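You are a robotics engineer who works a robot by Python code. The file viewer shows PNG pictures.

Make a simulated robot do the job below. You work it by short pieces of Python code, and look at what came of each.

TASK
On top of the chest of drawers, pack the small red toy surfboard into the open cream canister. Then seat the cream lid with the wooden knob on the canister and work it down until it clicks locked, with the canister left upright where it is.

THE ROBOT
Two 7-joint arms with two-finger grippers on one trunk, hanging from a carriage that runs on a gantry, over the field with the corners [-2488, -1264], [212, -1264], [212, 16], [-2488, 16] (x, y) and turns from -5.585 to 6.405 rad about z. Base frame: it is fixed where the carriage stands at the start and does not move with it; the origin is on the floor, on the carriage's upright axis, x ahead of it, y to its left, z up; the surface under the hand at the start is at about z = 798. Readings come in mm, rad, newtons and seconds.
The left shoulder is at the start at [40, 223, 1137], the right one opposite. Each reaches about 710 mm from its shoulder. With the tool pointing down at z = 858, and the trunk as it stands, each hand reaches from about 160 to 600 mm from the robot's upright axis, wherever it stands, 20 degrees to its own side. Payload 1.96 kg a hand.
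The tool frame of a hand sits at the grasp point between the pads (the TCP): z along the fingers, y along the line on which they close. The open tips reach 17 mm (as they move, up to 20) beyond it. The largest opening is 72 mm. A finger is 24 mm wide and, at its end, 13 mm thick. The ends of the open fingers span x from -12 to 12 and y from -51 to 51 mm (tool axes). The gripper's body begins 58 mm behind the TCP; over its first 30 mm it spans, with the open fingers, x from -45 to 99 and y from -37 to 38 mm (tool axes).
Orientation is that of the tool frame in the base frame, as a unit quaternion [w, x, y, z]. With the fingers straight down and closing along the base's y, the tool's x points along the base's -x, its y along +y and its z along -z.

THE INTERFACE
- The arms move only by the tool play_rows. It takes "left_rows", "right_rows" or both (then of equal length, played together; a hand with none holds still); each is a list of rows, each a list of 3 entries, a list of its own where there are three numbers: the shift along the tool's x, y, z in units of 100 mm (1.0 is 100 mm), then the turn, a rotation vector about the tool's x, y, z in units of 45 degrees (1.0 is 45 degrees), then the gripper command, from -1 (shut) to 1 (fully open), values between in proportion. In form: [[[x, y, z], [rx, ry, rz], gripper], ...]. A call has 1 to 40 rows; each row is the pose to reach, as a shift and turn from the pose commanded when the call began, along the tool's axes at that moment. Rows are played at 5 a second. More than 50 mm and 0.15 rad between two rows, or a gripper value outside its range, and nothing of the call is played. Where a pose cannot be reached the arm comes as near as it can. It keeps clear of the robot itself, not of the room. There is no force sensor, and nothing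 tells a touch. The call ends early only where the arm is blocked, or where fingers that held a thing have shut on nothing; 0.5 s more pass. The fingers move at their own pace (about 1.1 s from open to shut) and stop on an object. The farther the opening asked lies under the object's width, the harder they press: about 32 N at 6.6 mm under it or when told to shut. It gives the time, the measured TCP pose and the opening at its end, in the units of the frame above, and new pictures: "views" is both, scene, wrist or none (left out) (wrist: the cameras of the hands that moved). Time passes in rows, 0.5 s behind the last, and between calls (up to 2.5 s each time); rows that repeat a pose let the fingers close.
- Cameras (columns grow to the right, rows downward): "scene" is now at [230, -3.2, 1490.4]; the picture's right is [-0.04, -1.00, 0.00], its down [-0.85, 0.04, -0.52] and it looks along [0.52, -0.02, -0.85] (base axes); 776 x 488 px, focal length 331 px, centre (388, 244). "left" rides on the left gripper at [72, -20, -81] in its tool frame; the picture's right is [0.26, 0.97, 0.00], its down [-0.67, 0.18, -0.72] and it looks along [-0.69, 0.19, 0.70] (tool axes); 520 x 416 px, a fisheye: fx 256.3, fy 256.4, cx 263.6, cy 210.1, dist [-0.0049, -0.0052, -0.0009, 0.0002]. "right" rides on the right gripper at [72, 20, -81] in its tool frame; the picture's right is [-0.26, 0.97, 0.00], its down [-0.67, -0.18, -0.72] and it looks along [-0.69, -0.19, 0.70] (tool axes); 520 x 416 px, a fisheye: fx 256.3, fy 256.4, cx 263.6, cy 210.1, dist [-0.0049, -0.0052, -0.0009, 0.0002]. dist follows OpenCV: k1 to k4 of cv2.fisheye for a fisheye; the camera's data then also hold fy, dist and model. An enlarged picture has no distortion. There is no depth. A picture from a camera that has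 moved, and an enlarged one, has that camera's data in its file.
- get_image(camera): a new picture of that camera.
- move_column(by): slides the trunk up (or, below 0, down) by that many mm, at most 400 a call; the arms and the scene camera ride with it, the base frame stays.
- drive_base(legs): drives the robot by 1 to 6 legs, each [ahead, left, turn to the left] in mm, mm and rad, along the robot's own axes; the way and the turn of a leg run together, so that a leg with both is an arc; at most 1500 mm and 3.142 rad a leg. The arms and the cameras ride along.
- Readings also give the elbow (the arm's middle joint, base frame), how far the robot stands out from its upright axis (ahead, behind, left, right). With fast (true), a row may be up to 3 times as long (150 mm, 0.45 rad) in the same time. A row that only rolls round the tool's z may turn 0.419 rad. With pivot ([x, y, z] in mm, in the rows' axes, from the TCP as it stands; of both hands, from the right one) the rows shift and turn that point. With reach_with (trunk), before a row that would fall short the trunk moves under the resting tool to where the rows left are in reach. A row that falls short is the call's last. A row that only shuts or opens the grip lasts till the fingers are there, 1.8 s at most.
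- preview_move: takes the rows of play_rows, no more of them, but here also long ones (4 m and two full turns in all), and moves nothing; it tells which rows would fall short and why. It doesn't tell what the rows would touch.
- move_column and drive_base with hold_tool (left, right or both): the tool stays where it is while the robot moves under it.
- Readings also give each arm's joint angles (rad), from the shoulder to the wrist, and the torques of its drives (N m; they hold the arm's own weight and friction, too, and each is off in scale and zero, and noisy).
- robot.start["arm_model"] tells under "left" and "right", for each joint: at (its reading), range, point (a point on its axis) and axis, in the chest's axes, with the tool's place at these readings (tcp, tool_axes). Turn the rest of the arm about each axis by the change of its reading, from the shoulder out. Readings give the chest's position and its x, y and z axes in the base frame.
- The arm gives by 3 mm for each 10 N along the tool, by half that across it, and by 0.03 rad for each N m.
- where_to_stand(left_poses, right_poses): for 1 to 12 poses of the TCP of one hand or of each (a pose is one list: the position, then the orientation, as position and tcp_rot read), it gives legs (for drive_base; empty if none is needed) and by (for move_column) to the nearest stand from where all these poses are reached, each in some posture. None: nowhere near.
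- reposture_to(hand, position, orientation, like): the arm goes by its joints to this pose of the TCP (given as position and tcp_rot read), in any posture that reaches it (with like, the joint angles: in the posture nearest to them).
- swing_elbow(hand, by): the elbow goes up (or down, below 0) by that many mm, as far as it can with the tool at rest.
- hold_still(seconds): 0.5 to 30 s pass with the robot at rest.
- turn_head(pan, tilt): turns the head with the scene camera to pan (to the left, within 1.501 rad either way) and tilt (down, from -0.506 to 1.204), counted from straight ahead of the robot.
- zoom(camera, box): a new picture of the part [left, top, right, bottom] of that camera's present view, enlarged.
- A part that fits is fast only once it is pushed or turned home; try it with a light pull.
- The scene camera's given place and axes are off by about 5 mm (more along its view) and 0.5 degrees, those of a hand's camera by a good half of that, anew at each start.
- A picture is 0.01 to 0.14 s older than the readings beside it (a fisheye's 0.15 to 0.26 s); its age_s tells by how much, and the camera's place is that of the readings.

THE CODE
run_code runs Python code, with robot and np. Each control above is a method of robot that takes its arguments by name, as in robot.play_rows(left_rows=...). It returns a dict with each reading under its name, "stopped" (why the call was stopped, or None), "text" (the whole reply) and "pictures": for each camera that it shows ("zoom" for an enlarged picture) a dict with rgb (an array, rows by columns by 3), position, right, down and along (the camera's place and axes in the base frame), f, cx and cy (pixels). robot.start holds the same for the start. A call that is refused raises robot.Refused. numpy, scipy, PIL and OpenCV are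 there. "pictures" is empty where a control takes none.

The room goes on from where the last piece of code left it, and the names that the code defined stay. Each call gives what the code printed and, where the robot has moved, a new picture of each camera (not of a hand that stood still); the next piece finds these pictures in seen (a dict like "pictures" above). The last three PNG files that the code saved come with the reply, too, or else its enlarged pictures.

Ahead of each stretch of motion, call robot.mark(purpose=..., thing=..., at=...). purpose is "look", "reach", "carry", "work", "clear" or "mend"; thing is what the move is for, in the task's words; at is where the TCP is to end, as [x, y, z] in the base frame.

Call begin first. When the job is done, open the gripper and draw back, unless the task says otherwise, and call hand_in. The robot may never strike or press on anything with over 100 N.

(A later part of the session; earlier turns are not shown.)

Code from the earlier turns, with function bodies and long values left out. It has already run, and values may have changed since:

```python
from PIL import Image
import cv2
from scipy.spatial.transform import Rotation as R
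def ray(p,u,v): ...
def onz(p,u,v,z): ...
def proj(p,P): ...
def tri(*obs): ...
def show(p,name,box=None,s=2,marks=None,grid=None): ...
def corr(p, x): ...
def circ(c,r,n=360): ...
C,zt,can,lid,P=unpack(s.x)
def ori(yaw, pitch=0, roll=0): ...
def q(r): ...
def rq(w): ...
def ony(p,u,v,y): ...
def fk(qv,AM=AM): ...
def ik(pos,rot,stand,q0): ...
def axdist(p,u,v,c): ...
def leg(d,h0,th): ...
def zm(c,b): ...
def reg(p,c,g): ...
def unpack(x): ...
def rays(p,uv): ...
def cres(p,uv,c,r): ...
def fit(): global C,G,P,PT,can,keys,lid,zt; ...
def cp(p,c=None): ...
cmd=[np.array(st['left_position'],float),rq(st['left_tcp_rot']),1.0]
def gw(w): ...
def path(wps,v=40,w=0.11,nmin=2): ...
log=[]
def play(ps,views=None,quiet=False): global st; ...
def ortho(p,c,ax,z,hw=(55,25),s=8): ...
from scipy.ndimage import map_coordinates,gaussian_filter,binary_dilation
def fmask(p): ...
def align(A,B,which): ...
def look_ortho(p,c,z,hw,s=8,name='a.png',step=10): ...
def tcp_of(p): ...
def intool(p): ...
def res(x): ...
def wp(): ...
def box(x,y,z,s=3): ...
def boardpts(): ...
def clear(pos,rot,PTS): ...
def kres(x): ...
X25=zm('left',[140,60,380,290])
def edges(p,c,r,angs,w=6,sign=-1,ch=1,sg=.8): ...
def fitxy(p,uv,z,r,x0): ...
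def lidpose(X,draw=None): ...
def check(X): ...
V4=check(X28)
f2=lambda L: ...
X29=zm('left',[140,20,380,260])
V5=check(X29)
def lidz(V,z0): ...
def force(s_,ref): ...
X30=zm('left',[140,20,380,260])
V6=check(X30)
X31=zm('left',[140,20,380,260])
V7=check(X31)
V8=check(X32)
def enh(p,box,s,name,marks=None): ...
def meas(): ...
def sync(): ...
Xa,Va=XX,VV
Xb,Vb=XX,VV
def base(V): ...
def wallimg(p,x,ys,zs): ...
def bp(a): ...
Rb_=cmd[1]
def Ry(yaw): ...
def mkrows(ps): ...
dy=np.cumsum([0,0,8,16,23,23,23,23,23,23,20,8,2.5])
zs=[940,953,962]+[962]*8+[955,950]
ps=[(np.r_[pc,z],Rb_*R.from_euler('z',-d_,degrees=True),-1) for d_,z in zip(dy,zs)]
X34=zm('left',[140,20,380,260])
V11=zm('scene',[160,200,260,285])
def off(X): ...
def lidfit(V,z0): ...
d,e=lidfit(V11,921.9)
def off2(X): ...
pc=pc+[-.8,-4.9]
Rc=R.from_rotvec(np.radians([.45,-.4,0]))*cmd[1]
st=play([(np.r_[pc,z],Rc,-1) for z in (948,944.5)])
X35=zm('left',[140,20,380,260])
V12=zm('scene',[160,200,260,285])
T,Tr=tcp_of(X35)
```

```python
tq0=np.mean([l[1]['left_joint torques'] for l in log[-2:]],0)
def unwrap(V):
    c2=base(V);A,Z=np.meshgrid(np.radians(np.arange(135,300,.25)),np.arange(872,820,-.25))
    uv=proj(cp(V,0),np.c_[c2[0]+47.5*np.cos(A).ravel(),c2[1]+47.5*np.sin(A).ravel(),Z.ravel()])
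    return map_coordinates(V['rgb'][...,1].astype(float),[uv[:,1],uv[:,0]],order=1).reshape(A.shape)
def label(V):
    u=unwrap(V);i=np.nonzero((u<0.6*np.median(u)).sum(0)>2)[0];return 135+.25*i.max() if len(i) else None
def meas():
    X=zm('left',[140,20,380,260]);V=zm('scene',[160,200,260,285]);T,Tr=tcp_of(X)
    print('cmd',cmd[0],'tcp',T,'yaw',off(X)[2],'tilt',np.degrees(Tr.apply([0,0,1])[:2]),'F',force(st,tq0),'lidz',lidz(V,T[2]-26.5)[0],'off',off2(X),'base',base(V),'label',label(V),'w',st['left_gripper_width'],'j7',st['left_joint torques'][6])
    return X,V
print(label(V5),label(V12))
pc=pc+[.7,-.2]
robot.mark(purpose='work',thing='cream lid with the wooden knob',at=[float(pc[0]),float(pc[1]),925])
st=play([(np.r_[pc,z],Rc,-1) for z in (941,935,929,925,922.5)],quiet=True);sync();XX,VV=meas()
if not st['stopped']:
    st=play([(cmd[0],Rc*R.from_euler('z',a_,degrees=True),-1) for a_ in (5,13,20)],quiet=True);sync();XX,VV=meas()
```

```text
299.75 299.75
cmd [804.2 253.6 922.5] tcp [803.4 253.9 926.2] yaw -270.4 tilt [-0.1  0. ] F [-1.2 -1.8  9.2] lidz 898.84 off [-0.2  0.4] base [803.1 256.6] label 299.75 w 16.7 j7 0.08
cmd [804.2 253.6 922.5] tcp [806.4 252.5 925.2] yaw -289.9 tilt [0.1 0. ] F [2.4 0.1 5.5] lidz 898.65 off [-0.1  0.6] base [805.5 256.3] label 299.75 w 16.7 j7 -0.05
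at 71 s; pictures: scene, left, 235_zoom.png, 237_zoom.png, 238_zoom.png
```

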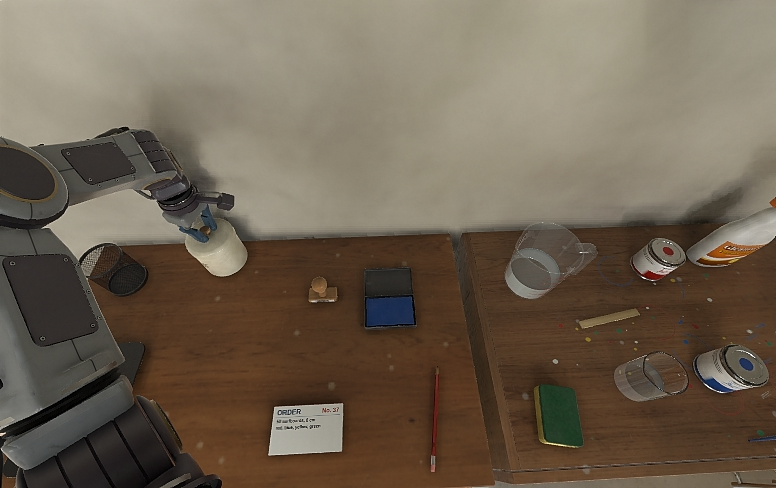

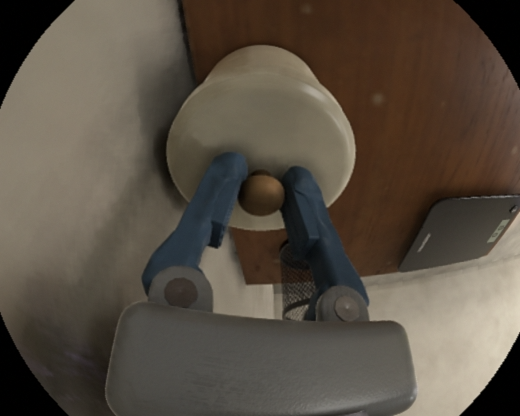

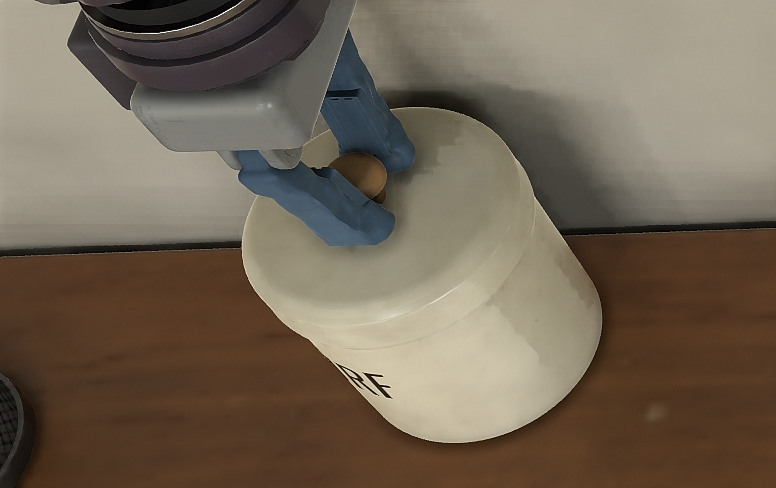

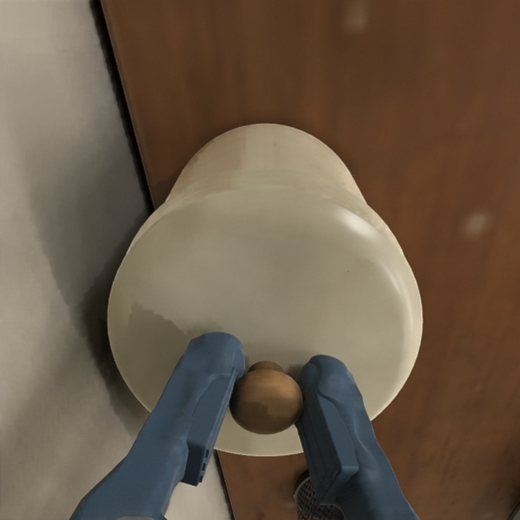

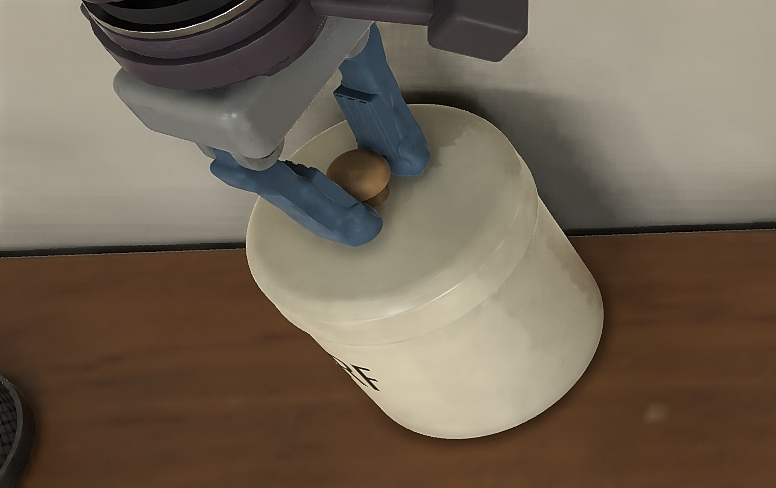

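```python
def label(V):
    u=unwrap(V)[:,:480];i=np.nonzero((u<0.6*np.median(u)).sum(0)>2)[0];return 135+.25*i.max() if len(i) else None
print([label(V) for V in (V5,V7,Va,Vb,V12,VV)])
Image.fromarray(np.vstack([unwrap(V) for V in (V5,V12,VV)]).astype(np.uint8)).save('a.png')
print(st['left_joint angles'],log[-2][1]['left_joint angles'])
```

```text
[np.float64(174.75), np.float64(175.0), np.float64(175.0), np.float64(172.5), np.float64(172.0), np.float64(164.75)]
[2.766, 0.899, -0.665, 1.457, 0.48, -0.719, 0.663] [2.81, 0.939, -0.625, 1.445, 0.593, -0.7, 0.932]
at 71 s; pictures: a.png
```

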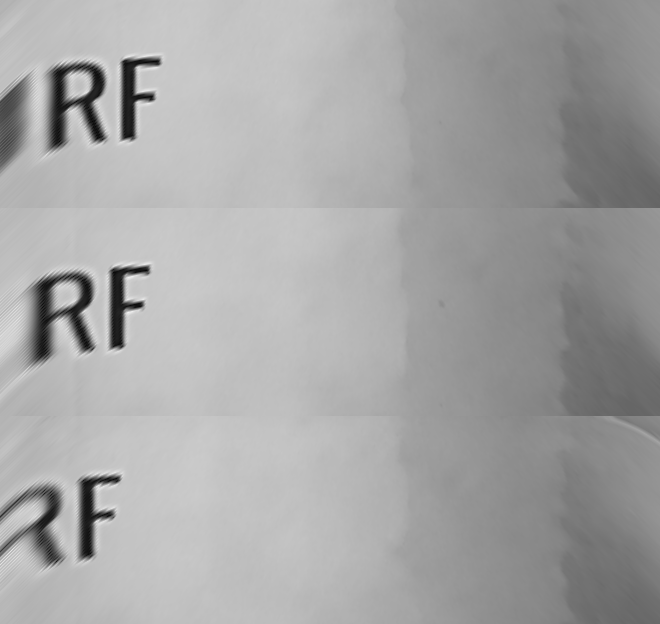

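```python
def turn(a,dp=(0,0,0),n=None):
    global st
    p0=cmd[0].copy();r0=cmd[1];n=n or int(np.ceil(abs(a)/8))
    st=play([(p0+np.array(dp)*t,r0*R.from_euler('z',a*t,degrees=True),cmd[2]) for t in np.arange(1,n+1)/n],quiet=True);sync()
turn(30,(-.8,.8,-1));XX,VV=meas()
```

```text
cmd [803.4 254.4 921.5] tcp [805.8 253.7 924.5] yaw -319.3 tilt [ 0. -0.] F [ 3.  -1.5 11.3] lidz 898.92 off [-0.2  0.1] base [806.1 256.8] label None w 16.7 j7 -0.19
at 72 s; pictures: scene, left, 241_zoom.png, 242_zoom.png
```

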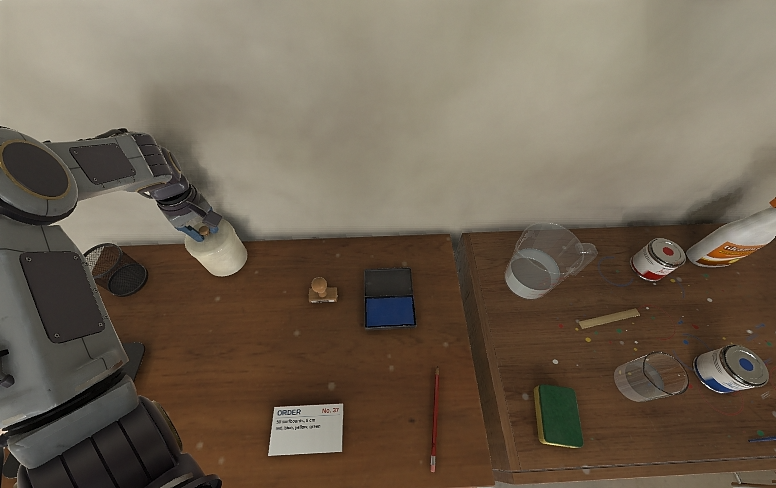

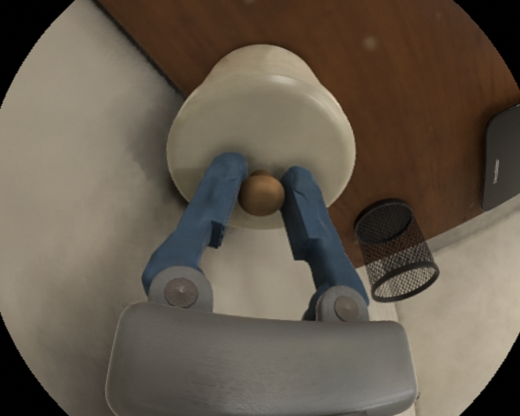

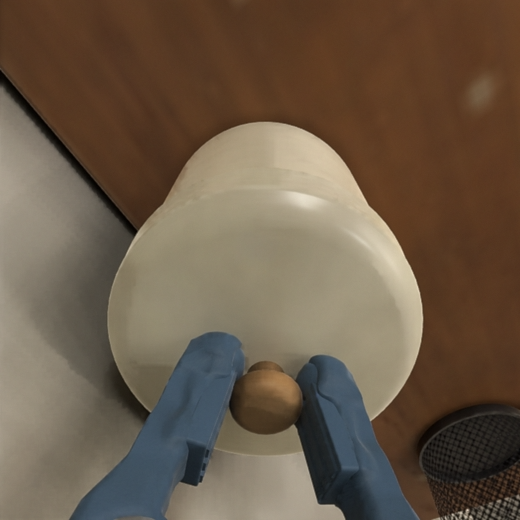

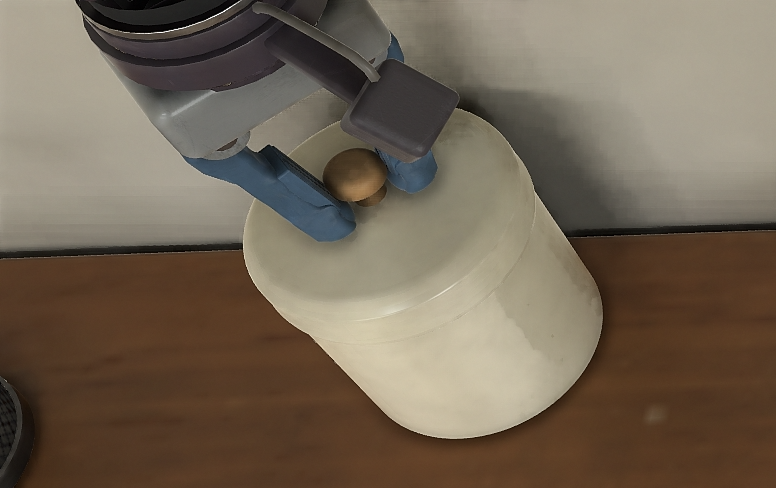

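```python
Xc,Vc=XX,VV
pb=cmd[0].copy();Rb_=cmd[1]
robot.mark(purpose='work',thing='cream lid with the wooden knob',at=[float(pb[0]),float(pb[1]),930])
st=play([(np.r_[pb[:2],z],Rb_,-1) for z in (926,930)],quiet=True);sync();XX,VV=meas()
def diff(A,B,n): Image.fromarray(cv2.resize(np.dstack([A['rgb'][...,1],B['rgb'][...,1],B['rgb'][...,1]]),None,fx=1.5,fy=1.5)).save(n)
diff(Vc,VV,'b.png');diff(Xc,XX,'a.png')
```

```text
cmd [803.4 254.4 930. ] tcp [804.1 254.2 929.2] yaw -319.9 tilt [ 0.1 -0. ] F [ 1.9 -0.8 -1.1] lidz 902.15 off [0.9 0.1] base [805.1 256.7] label None w 16.7 j7 0.1
at 73 s; pictures: scene, b.png, a.png
```

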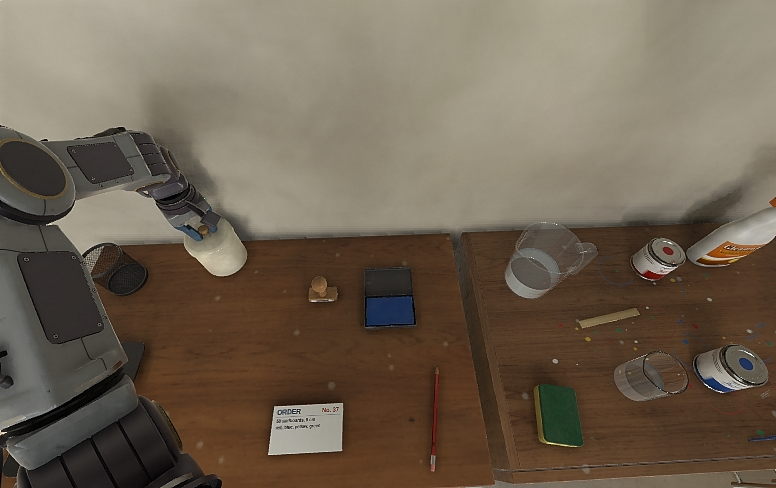

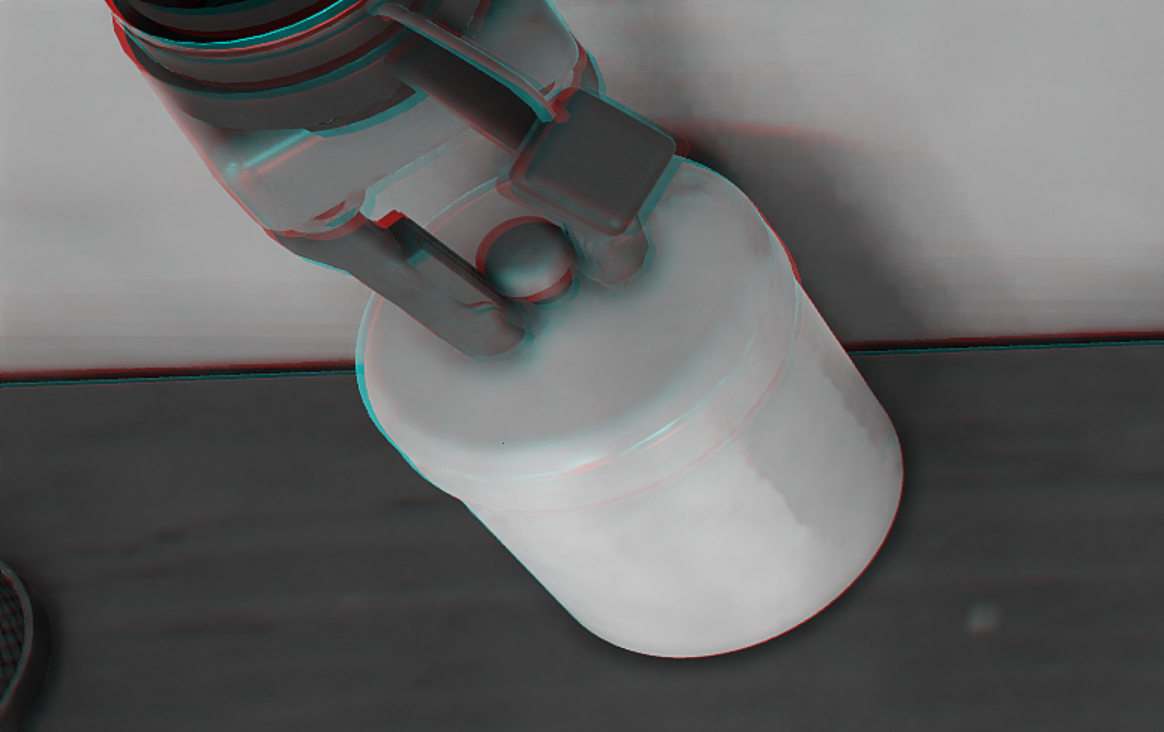

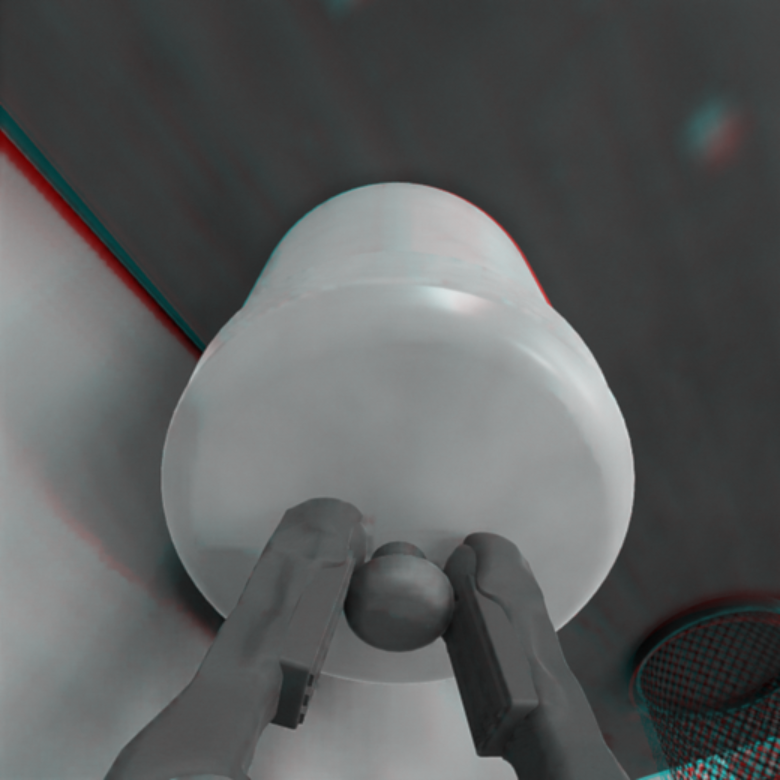

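```python
robot.mark(purpose='mend',thing='open cream canister',at=[float(pb[0]),float(pb[1]),925])
st=play([(np.r_[pb[:2],z],Rb_,-1) for z in (925,921)]+[(np.r_[pb[:2]+np.array([.5,0])*t,921],Rb_*R.from_euler('z',-44*t,degrees=True),-1) for t in np.arange(1,7)/6],quiet=True);sync();XX,VV=meas()
```

```text
cmd [803.9 254.4 921. ] tcp [805.1 254.3 925.1] yaw -276.8 tilt [0.2 0. ] F [-1.  -0.2 13.9] lidz 898.9 off [-0.1  0. ] base [805.4 257.6] label 177.0 w 16.6 j7 0.34
at 75 s; pictures: scene, left, 249_zoom.png, 250_zoom.png
```

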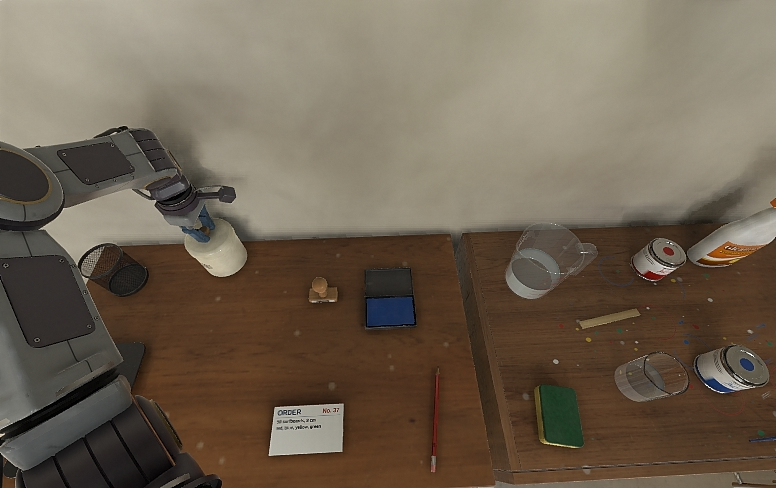

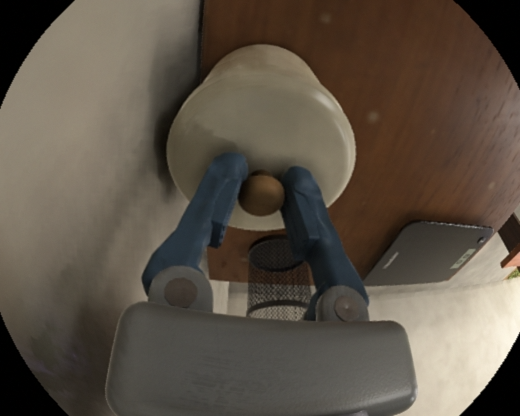

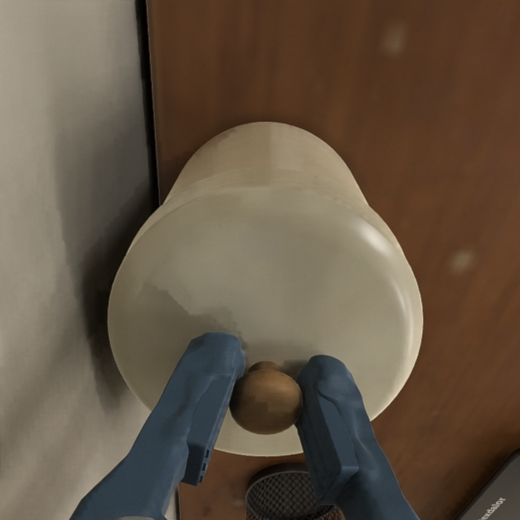

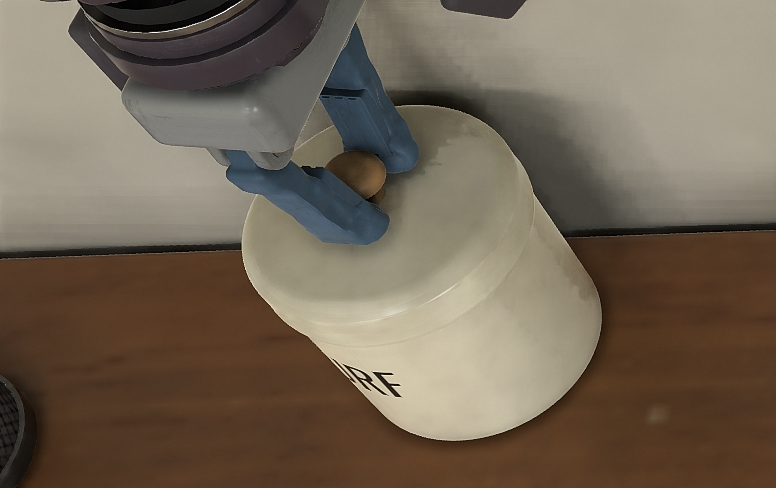

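```python
robot.mark(purpose='work',thing='cream lid with the wooden knob',at=[803,256,925])
st=play([(np.r_[cmd[0][:2]+[-.8,0],925.6],cmd[1],-1)],quiet=True)
turn(30,(-.6,.8,0));XX,VV=meas()
if label(VV) and label(VV)>165:
    turn(32,(0,.8,0));XX,VV=meas()
```

```text
cmd [802.5 255.2 925.6] tcp [802.4 254.4 923.9] yaw -305.9 tilt [0.1 0.1] F [4.2 0.6 0.4] lidz 898.11 off [-0.1 -0.4] base [803.3 256.4] label 170.0 w 16.6 j7 -0.02
cmd [802.5 256.  925.6] tcp [802.6 255.2 924.9] yaw -338.0 tilt [0.1 0.1] F [5.4 0.2 0.5] lidz 899.12 off [-0.5  0.1] base [804.1 256.7] label 163.5 w 16.6 j7 -0.03
at 78 s; pictures: scene, left, 255_zoom.png, 257_zoom.png, 258_zoom.png
```

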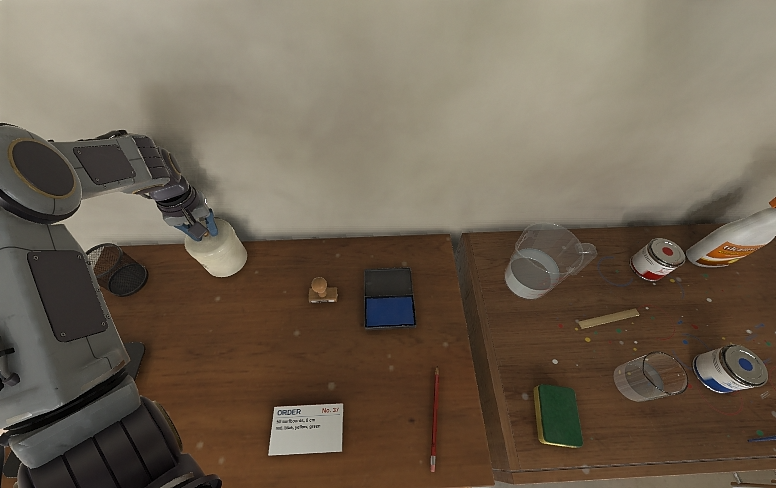

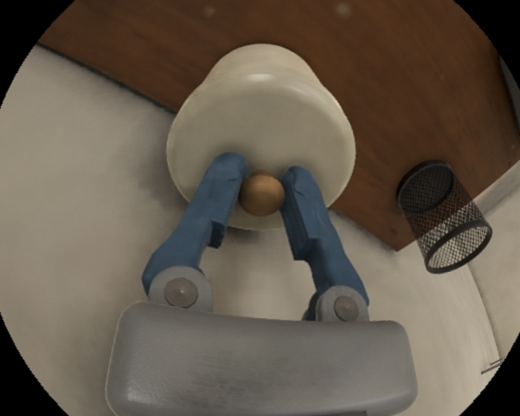

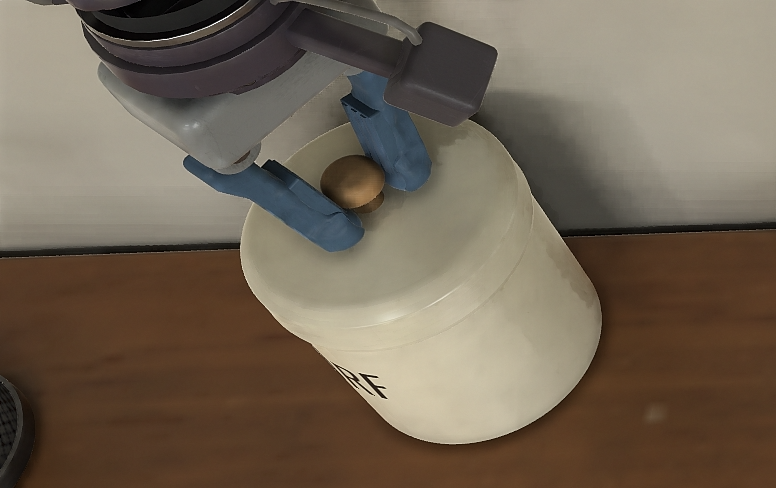

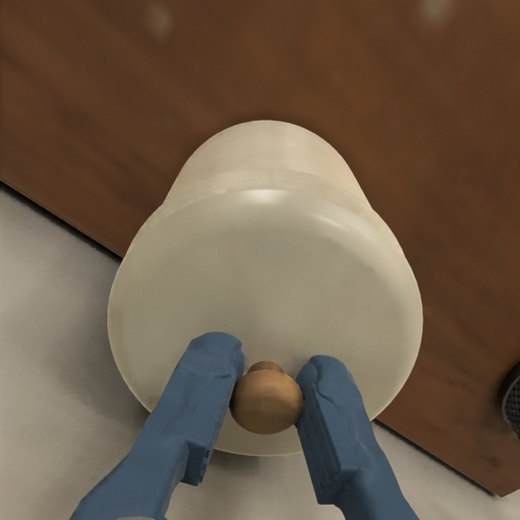

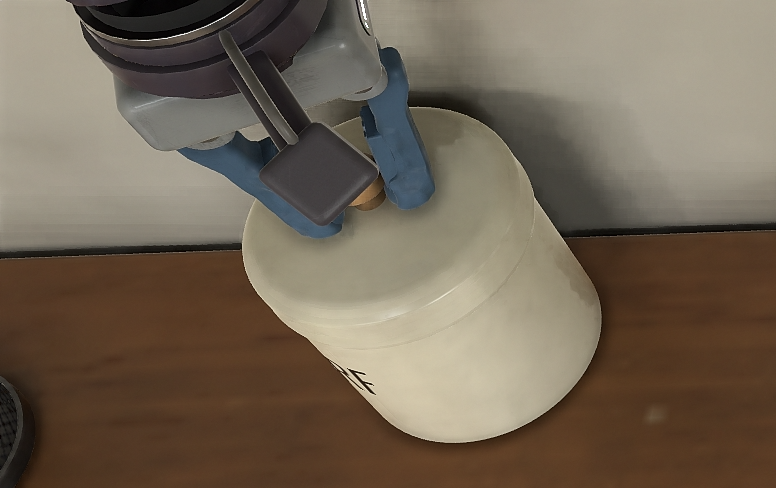

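```python
turn(64,(-.3,1.6,0));XX,VV=meas()
st=play([(np.r_[cmd[0][:2],922.5],cmd[1],-1)],quiet=True);XX,VV=meas()
```

```text
cmd [802.2 257.6 925.6] tcp [802.4 256.1 925.2] yaw -42.0 tilt [0.  0.2] F [ 7.5 -1.3 -3. ] lidz 896.85 off [ 1.1 -0.3] base [803.5 256.1] label 153.0 w 16.6 j7 0.04
cmd [802.2 257.6 922.5] tcp [802.5 256.1 925.2] yaw -42.1 tilt [-0.1  0.1] F [ 3.1 -6.7 11.1] lidz 896.99 off [ 1.  -0.4] base [803.6 256.3] label 152.75 w 16.6 j7 0.07
at 81 s; pictures: scene, left, 262_zoom.png, 264_zoom.png, 265_zoom.png
```

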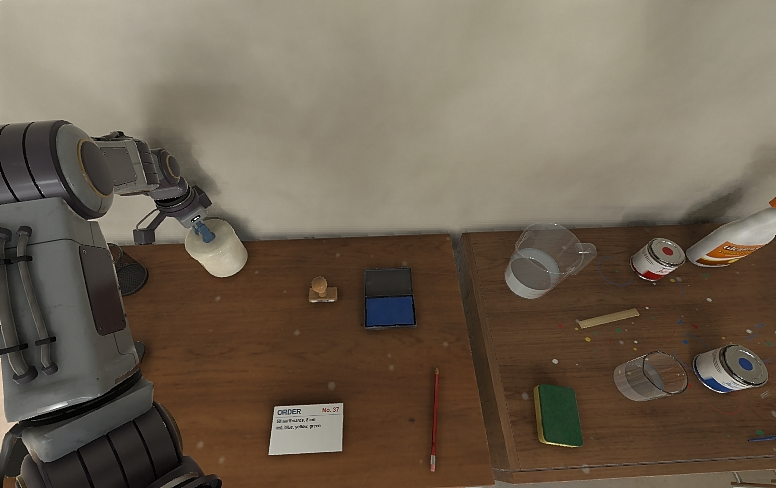

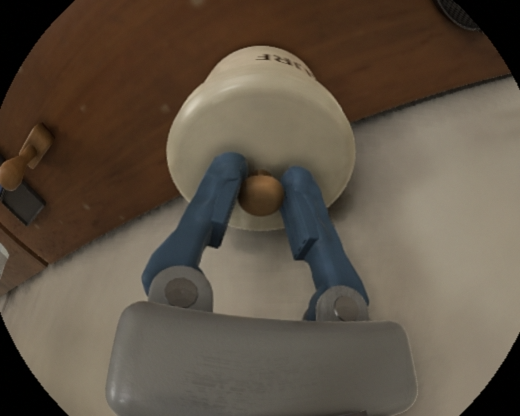

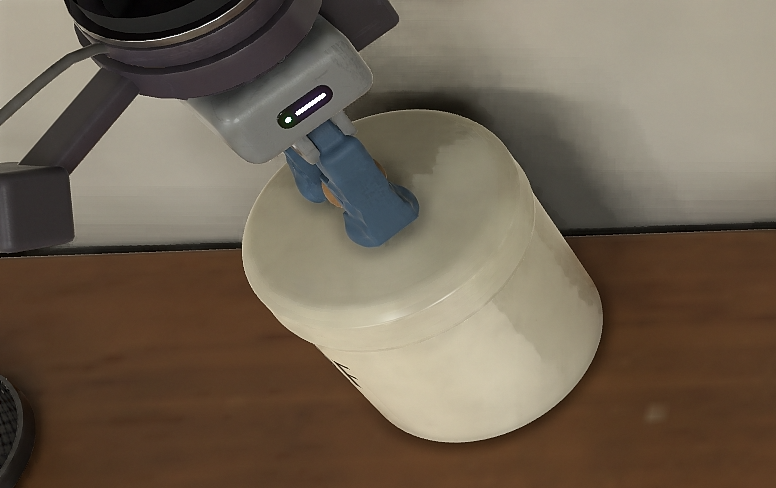

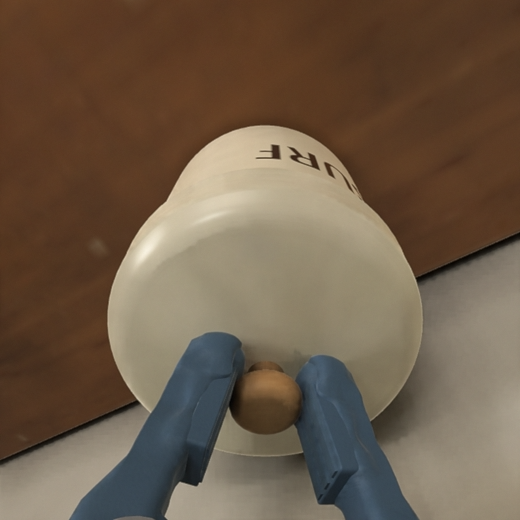

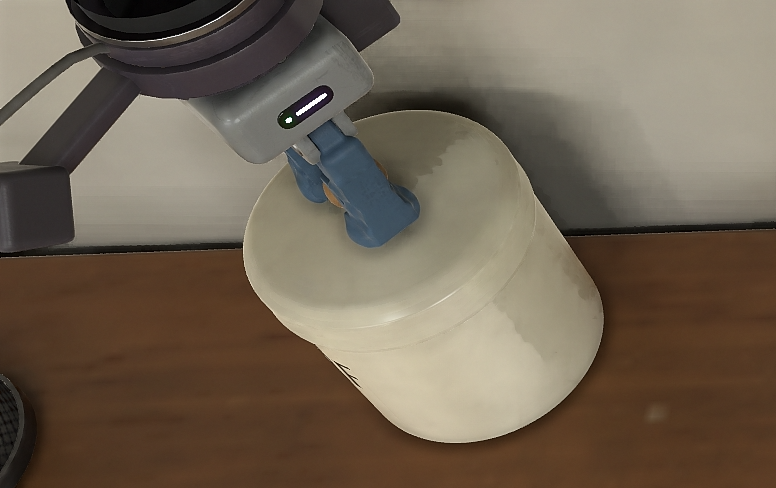

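```python
hist=[(XX,VV,st)]
tq0=np.array(log[-2][1]['left_joint torques'])
for z in (921,919.5,917.5):
    st=play([(np.r_[cmd[0][:2]+[0,-.3],z],cmd[1],-1)],quiet=True);sync();XX,VV=meas();hist.append((XX,VV,st))
    if st['stopped'] or abs(off2(XX)[0])<.4: break
diff(hist[0][1],VV,'b.png');diff(hist[0][0],XX,'a.png')
```

```text
cmd [802.2 257.3 921. ] tcp [802.4 256.9 924.3] yaw -42.1 tilt [-0.2  0.2] F [-5.  -6.6 17.5] lidz 897.06 off [ 0.7 -0.2] base [803.6 256.3] label 153.0 w 16.6 j7 0.07
cmd [802.2 257.  919.5] tcp [802.5 256.9 924.4] yaw -42.1 tilt [-0.3  0.1] F [-6.1 -7.5 21.9] lidz 897.11 off [ 0.7 -0.2] base [803.7 256.3] label 152.5 w 16.6 j7 0.08
cmd [802.2 256.7 917.5] tcp [802.6 257.  924.4] yaw -42.1 tilt [-0.3  0.1] F [-7.2 -6.8 23.4] lidz 897.16 off [ 0.6 -0.2] base [803.8 256.6] label 153.0 w 16.6 j7 0.12
at 82 s; pictures: scene, b.png, a.png
```

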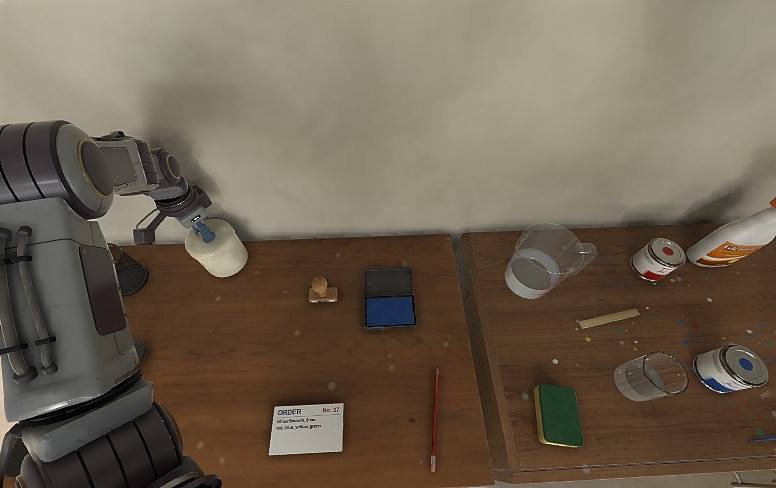

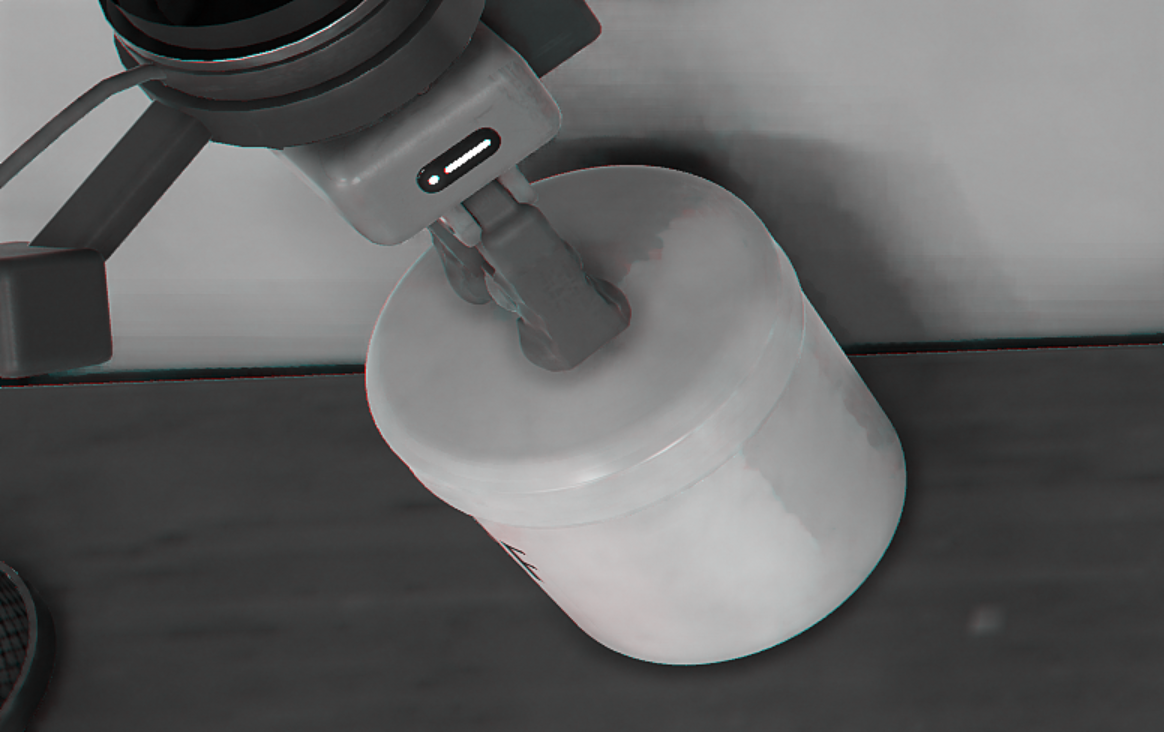

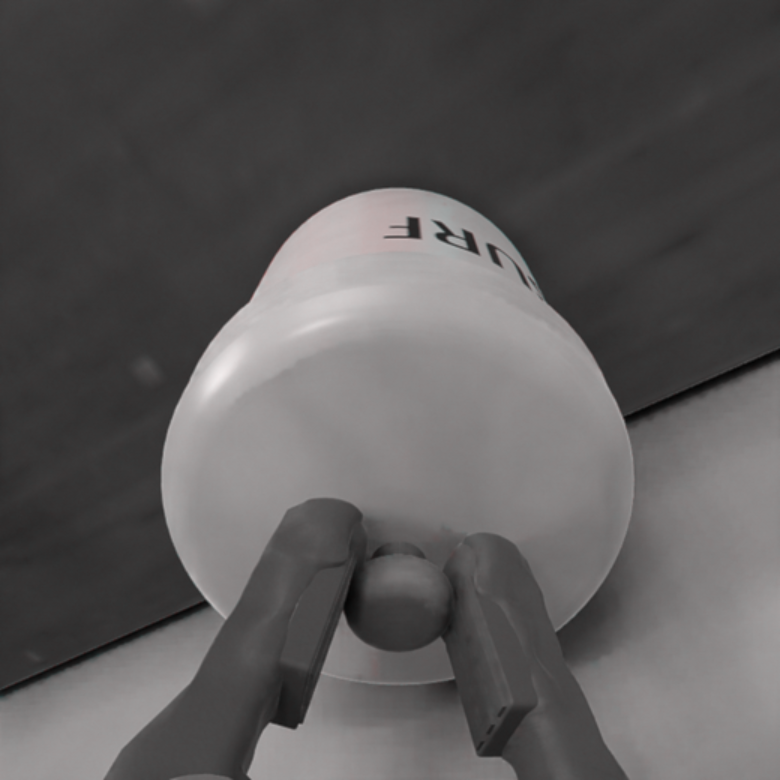

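```python
def lineedge(p,c,r,az,zs,w=5):
    gI=gaussian_filter(p['rgb'].astype(float).mean(2),.8);out=[]
    d=np.array([np.cos(az),np.sin(az),0])
    for z in zs:
        rs=r+np.arange(-2.5,2.5,.02);uv=proj(p,np.r_[c,z]+rs[:,None]*d)
        v=map_coordinates(gI,[uv[:,1],uv[:,0]],order=3,mode='nearest');out.append(rs[np.argmax(-np.gradient(v))])
    return np.median(out)
def rel(V,dz=0):
    p=cp(V,0);c=base(V);v=c-p['position'][:2];az=np.arctan2(v[1],v[0]);b=np.arcsin(48/np.linalg.norm(v))
    L,Rr=az+np.pi/2+b,az-np.pi/2-b
    lo_=(lineedge(p,c,47.5,L,np.arange(808,822,.5))-lineedge(p,c,47.5,Rr,np.arange(808,822,.5)))/2
    hi_=(lineedge(p,c,47.5,L,np.arange(858,866,.3))-lineedge(p,c,47.5,Rr,np.arange(850,858,.3)))/2
    l1,l2=lineedge(p,c,50.5,L,np.arange(884,894,.3)+dz),lineedge(p,c,50.5,Rr,np.arange(884,894,.3)+dz)
    e=edges(p,np.r_[c,899+dz],49.3,np.arange(-25,5,1),w=7);f=np.median(cres(p,e,np.r_[c,899+dz],49.3))
    return np.round([lo_,hi_,(l1-l2)/2,(l1+l2)/2,f],2).tolist()
for n,V,dz in (('V5 free',V5,9.2),('V6 15N',V6,0),('V7 relaxed',V7,0),('V8 pulled',V8,6.5),('Va relaxed',Va,0),('Vb twisted',Vb,0),('Vc 11N turn',Vc,0))+tuple(('now',h_[1],0) for h_ in hist): print(n,rel(V,dz))
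```

```text
V5 free [-0.01, -0.08, 0.08, 50.3, 0.2]
V6 15N [-0.01, -0.12, -0.26, 50.31, -0.04]
V7 relaxed [-0.08, -0.17, -0.26, 50.3, -0.14]
V8 pulled [0.03, -0.03, 0.05, 50.37, -0.23]
Va relaxed [0.04, -0.05, -0.13, 50.29, -0.2]
Vb twisted [0.02, -0.07, 0.33, 50.33, -1.07]
Vc 11N turn [-0.08, -0.16, -0.21, 50.34, 0.01]
now [0.06, -0.04, 0.61, 50.3, -1.36]
now [0.02, -0.06, 0.57, 50.3, -1.35]
now [0.09, 0.01, 0.62, 50.3, -1.37]
now [-0.02, -0.12, 0.48, 50.32, -1.29]
at 82 s; pictures: none, as the robot has not moved
```

```python
robot.mark(purpose='mend',thing='open cream canister',at=[803,256,925])
turn(-32,(0,-.3,2.5));XX,VV=meas();print(rel(VV));hist.append((XX,VV,st))
```

```text
cmd [802.2 256.4 920. ] tcp [804.4 256.7 925. ] yaw -10.5 tilt [-0.2  0.1] F [-6.3 -2.  17.5] lidz 898.88 off [ 0.  -0.2] base [804.4 257.3] label 181.75 w 16.6 j7 0.22
[-0.09, -0.17, -0.25, 50.32, -0.16]
at 84 s; pictures: scene, left, 278_zoom.png, 279_zoom.png
```

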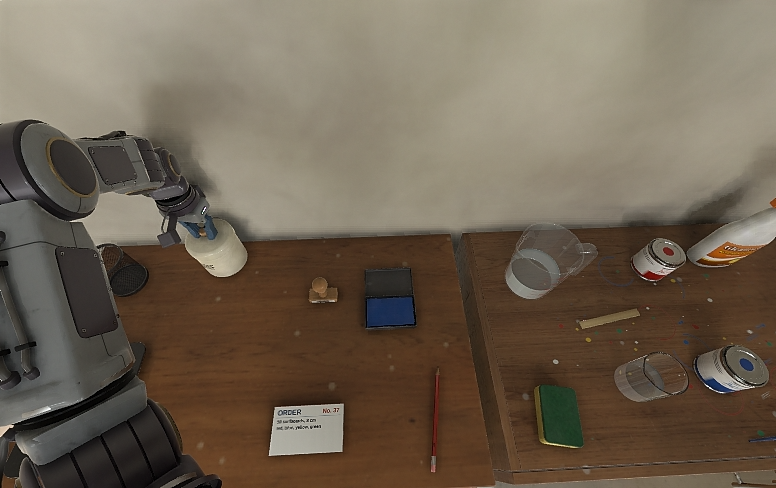

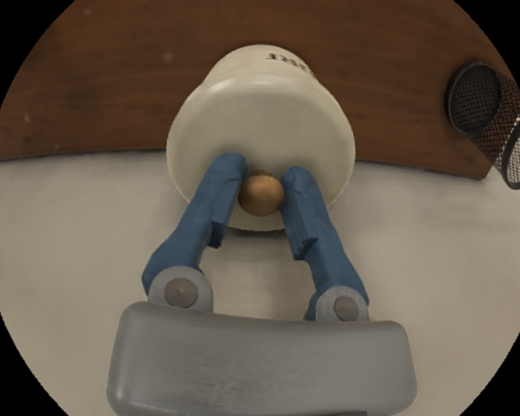

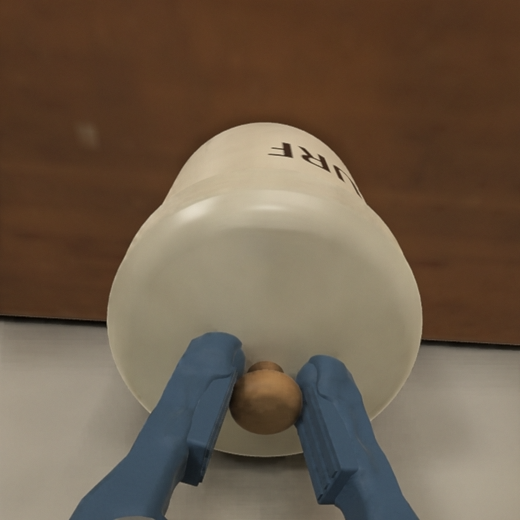

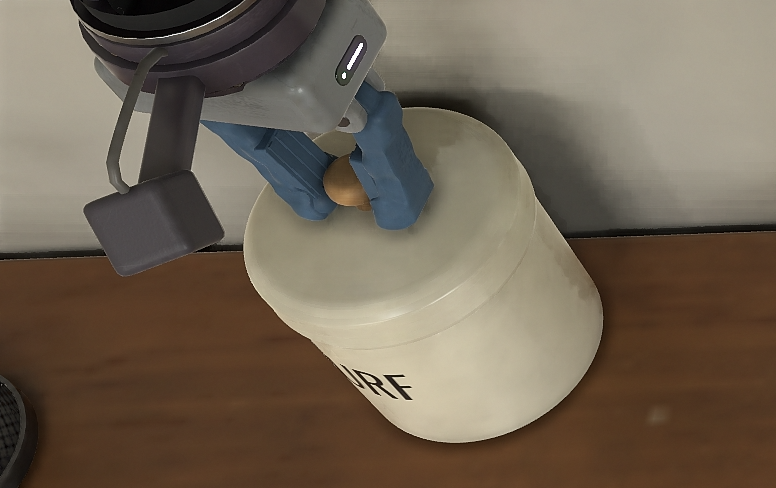

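```python
robot.mark(purpose='work',thing='cream lid with the wooden knob',at=[803,256,924])
st=play([(cmd[0]+[-.8,-.5,-4.5],cmd[1],-1)],quiet=True);sync();XX,VV=meas();print(rel(VV));hist.append((XX,VV,st))
if not st['stopped']:
    turn(20,(0,0,0),n=4);XX,VV=meas();print(rel(VV));hist.append((XX,VV,st))
```

```text
cmd [801.4 255.9 915.5] tcp [804.6 256.1 924.3] yaw -10.2 tilt [-0.2  0.3] F [-7.1 -1.4 24.9] lidz 898.9 off [-0.1  0.1] base [805.1 257.6] label 181.5 w 16.6 j7 0.14
[0.01, -0.07, -0.18, 50.34, -0.12]
cmd [801.4 255.9 915.5] tcp [806.4 255.2 925.8] yaw -28.8 tilt [0.1 0. ] F [-3.2 -2.4 28.6] lidz 899.09 off [-0.1  0. ] base [806.9 255.9] label 168.5 w 16.6 j7 -0.28
[-0.03, -0.06, -0.16, 50.34, -0.2]
at 86 s; pictures: scene, left, 283_zoom.png, 285_zoom.png, 286_zoom.png
```

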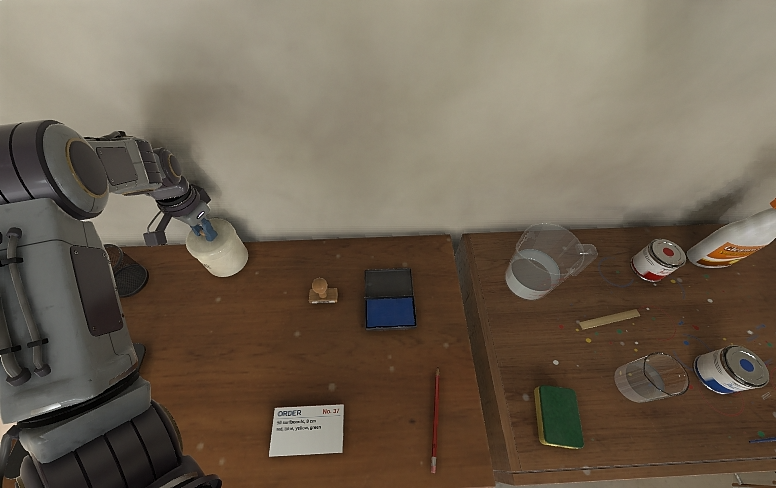

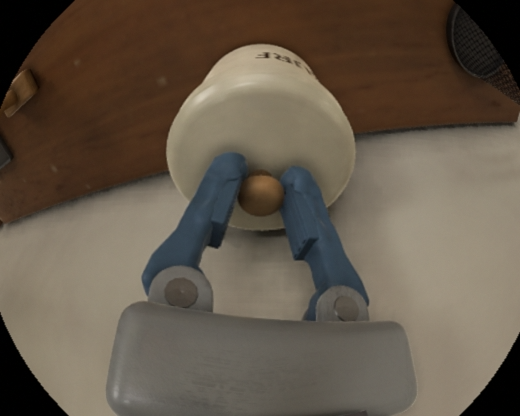

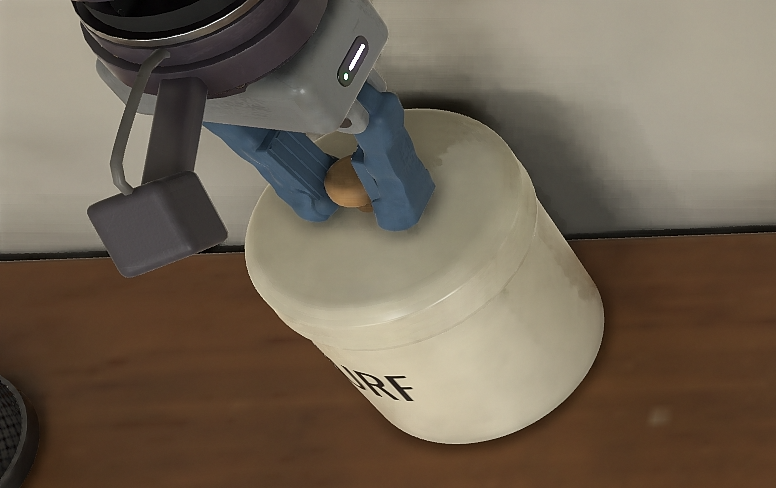

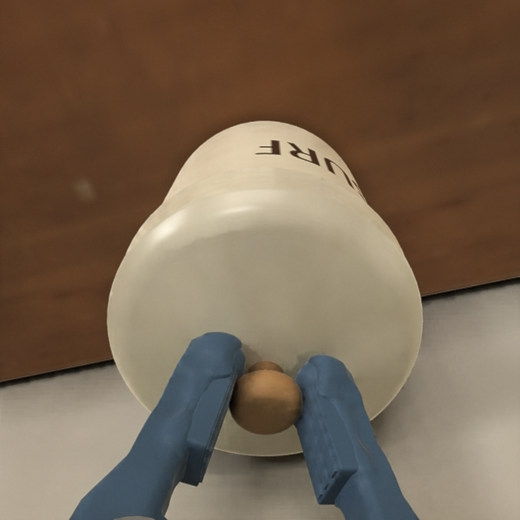

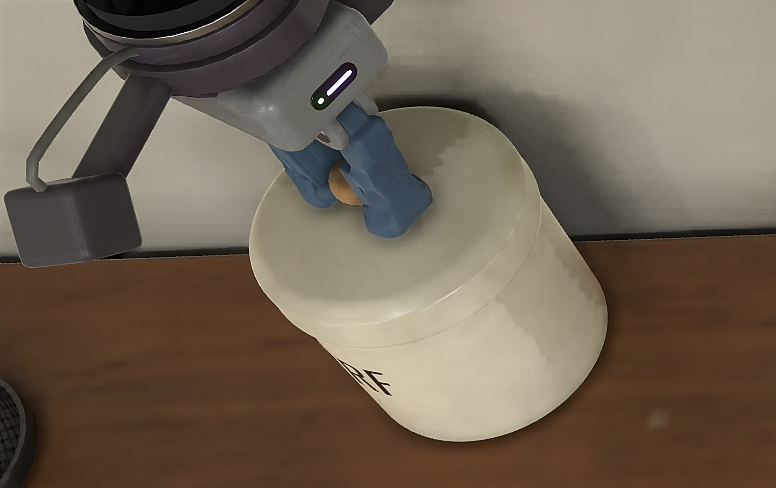

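```python
def inhand(X):
    p=corr(intool(X),C[1]);Rz_=np.diag([1,-1,-1.])
    for k in ('position','right','down','along'): p[k]=Rz_@p[k]
    o=[]
    for angs in (np.arange(60,100,2),np.arange(178,192,1),np.arange(-100,-60,2)):
        e=edges(p,[0,0,-29.5],49.4,angs,w=7);e2=edges(p,[0,0,-29.5],49.4,angs,w=7,sign=1)
        r1=cres(p,e,np.array([0,0,-29.5]),49.4);o.append((round(float(np.median(r1)),2),round(float(np.std(r1)),2)))
    return o
for n,X in [('X25',X25),('X29',X29),('X31',X31),('Xa',Xa),('Xc',Xc)]+[(i,h_[0]) for i,h_ in enumerate(hist)]: print(n,inhand(X))
def crop(X):
    g_=X['rgb'][350:470,205:325].astype(float).mean(2);e=np.clip(128+14*(gaussian_filter(g_,.7)-gaussian_filter(g_,4)),0,255)
    return cv2.resize(e.astype(np.uint8),None,fx=4,fy=4,interpolation=cv2.INTER_CUBIC)
Image.fromarray(np.hstack([crop(hist[i][0]) for i in (3,5,6)])).save('a.png')
def spot(V):
    p=cp(V,0);u=proj(p,PT['spotE'])[0].astype(int);g_=gaussian_filter(V['rgb'][...,2].astype(float),3)[u[1]-20:u[1]+21,u[0]-20:u[0]+21];w=np.maximum(0,g_-(g_.max()+np.median(g_))/2)
    yy,xx=np.mgrid[-20:21,-20:21];return onz(p,u[0]+(w*xx).sum()/w.sum(),u[1]+(w*yy).sum()/w.sum(),zt)[:2]
for V in (V4,V7,Vb,Vc,hist[0][1],hist[4][1],hist[5][1],hist[6][1]): print(base(V),base(V)-spot(V))
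```

```text
X25 [(0.44, 0.18), (3.57, 0.07), (1.26, 0.34)]
X29 [(0.5, 0.25), (4.47, 0.03), (1.47, 0.47)]
X31 [(0.62, 0.28), (4.47, 0.03), (1.53, 0.48)]
Xa [(0.59, 0.27), (4.47, 0.03), (1.59, 0.5)]
Xc [(0.52, 0.26), (0.06, 3.2), (1.72, 0.49)]
0 [(0.49, 0.26), (4.47, 0.03), (1.68, 0.5)]
1 [(0.49, 0.26), (4.47, 0.03), (1.68, 0.5)]
2 [(0.5, 0.26), (4.47, 0.03), (1.68, 0.5)]
3 [(0.5, 0.26), (4.47, 0.03), (1.66, 0.5)]
4 [(0.61, 0.3), (4.47, 0.03), (1.55, 0.5)]
5 [(0.61, 0.3), (4.47, 0.03), (1.53, 0.5)]
6 [(0.63, 0.27), (4.47, 0.03), (1.68, 0.45)]
[803.5 258.7] [37.4 78.3]
[803.9 258.9] [37.8 78.5]
[803.1 256.2] [37.1 75.8]
[806.1 256.8] [40.1 76.2]
[803.6 256.3] [37.5 75.8]
[804.4 257.3] [38.7 76.9]
[805.1 257.6] [38.7 76.9]
[806.9 255.9] [40.8 75.4]
at 86 s; pictures: a.png
```

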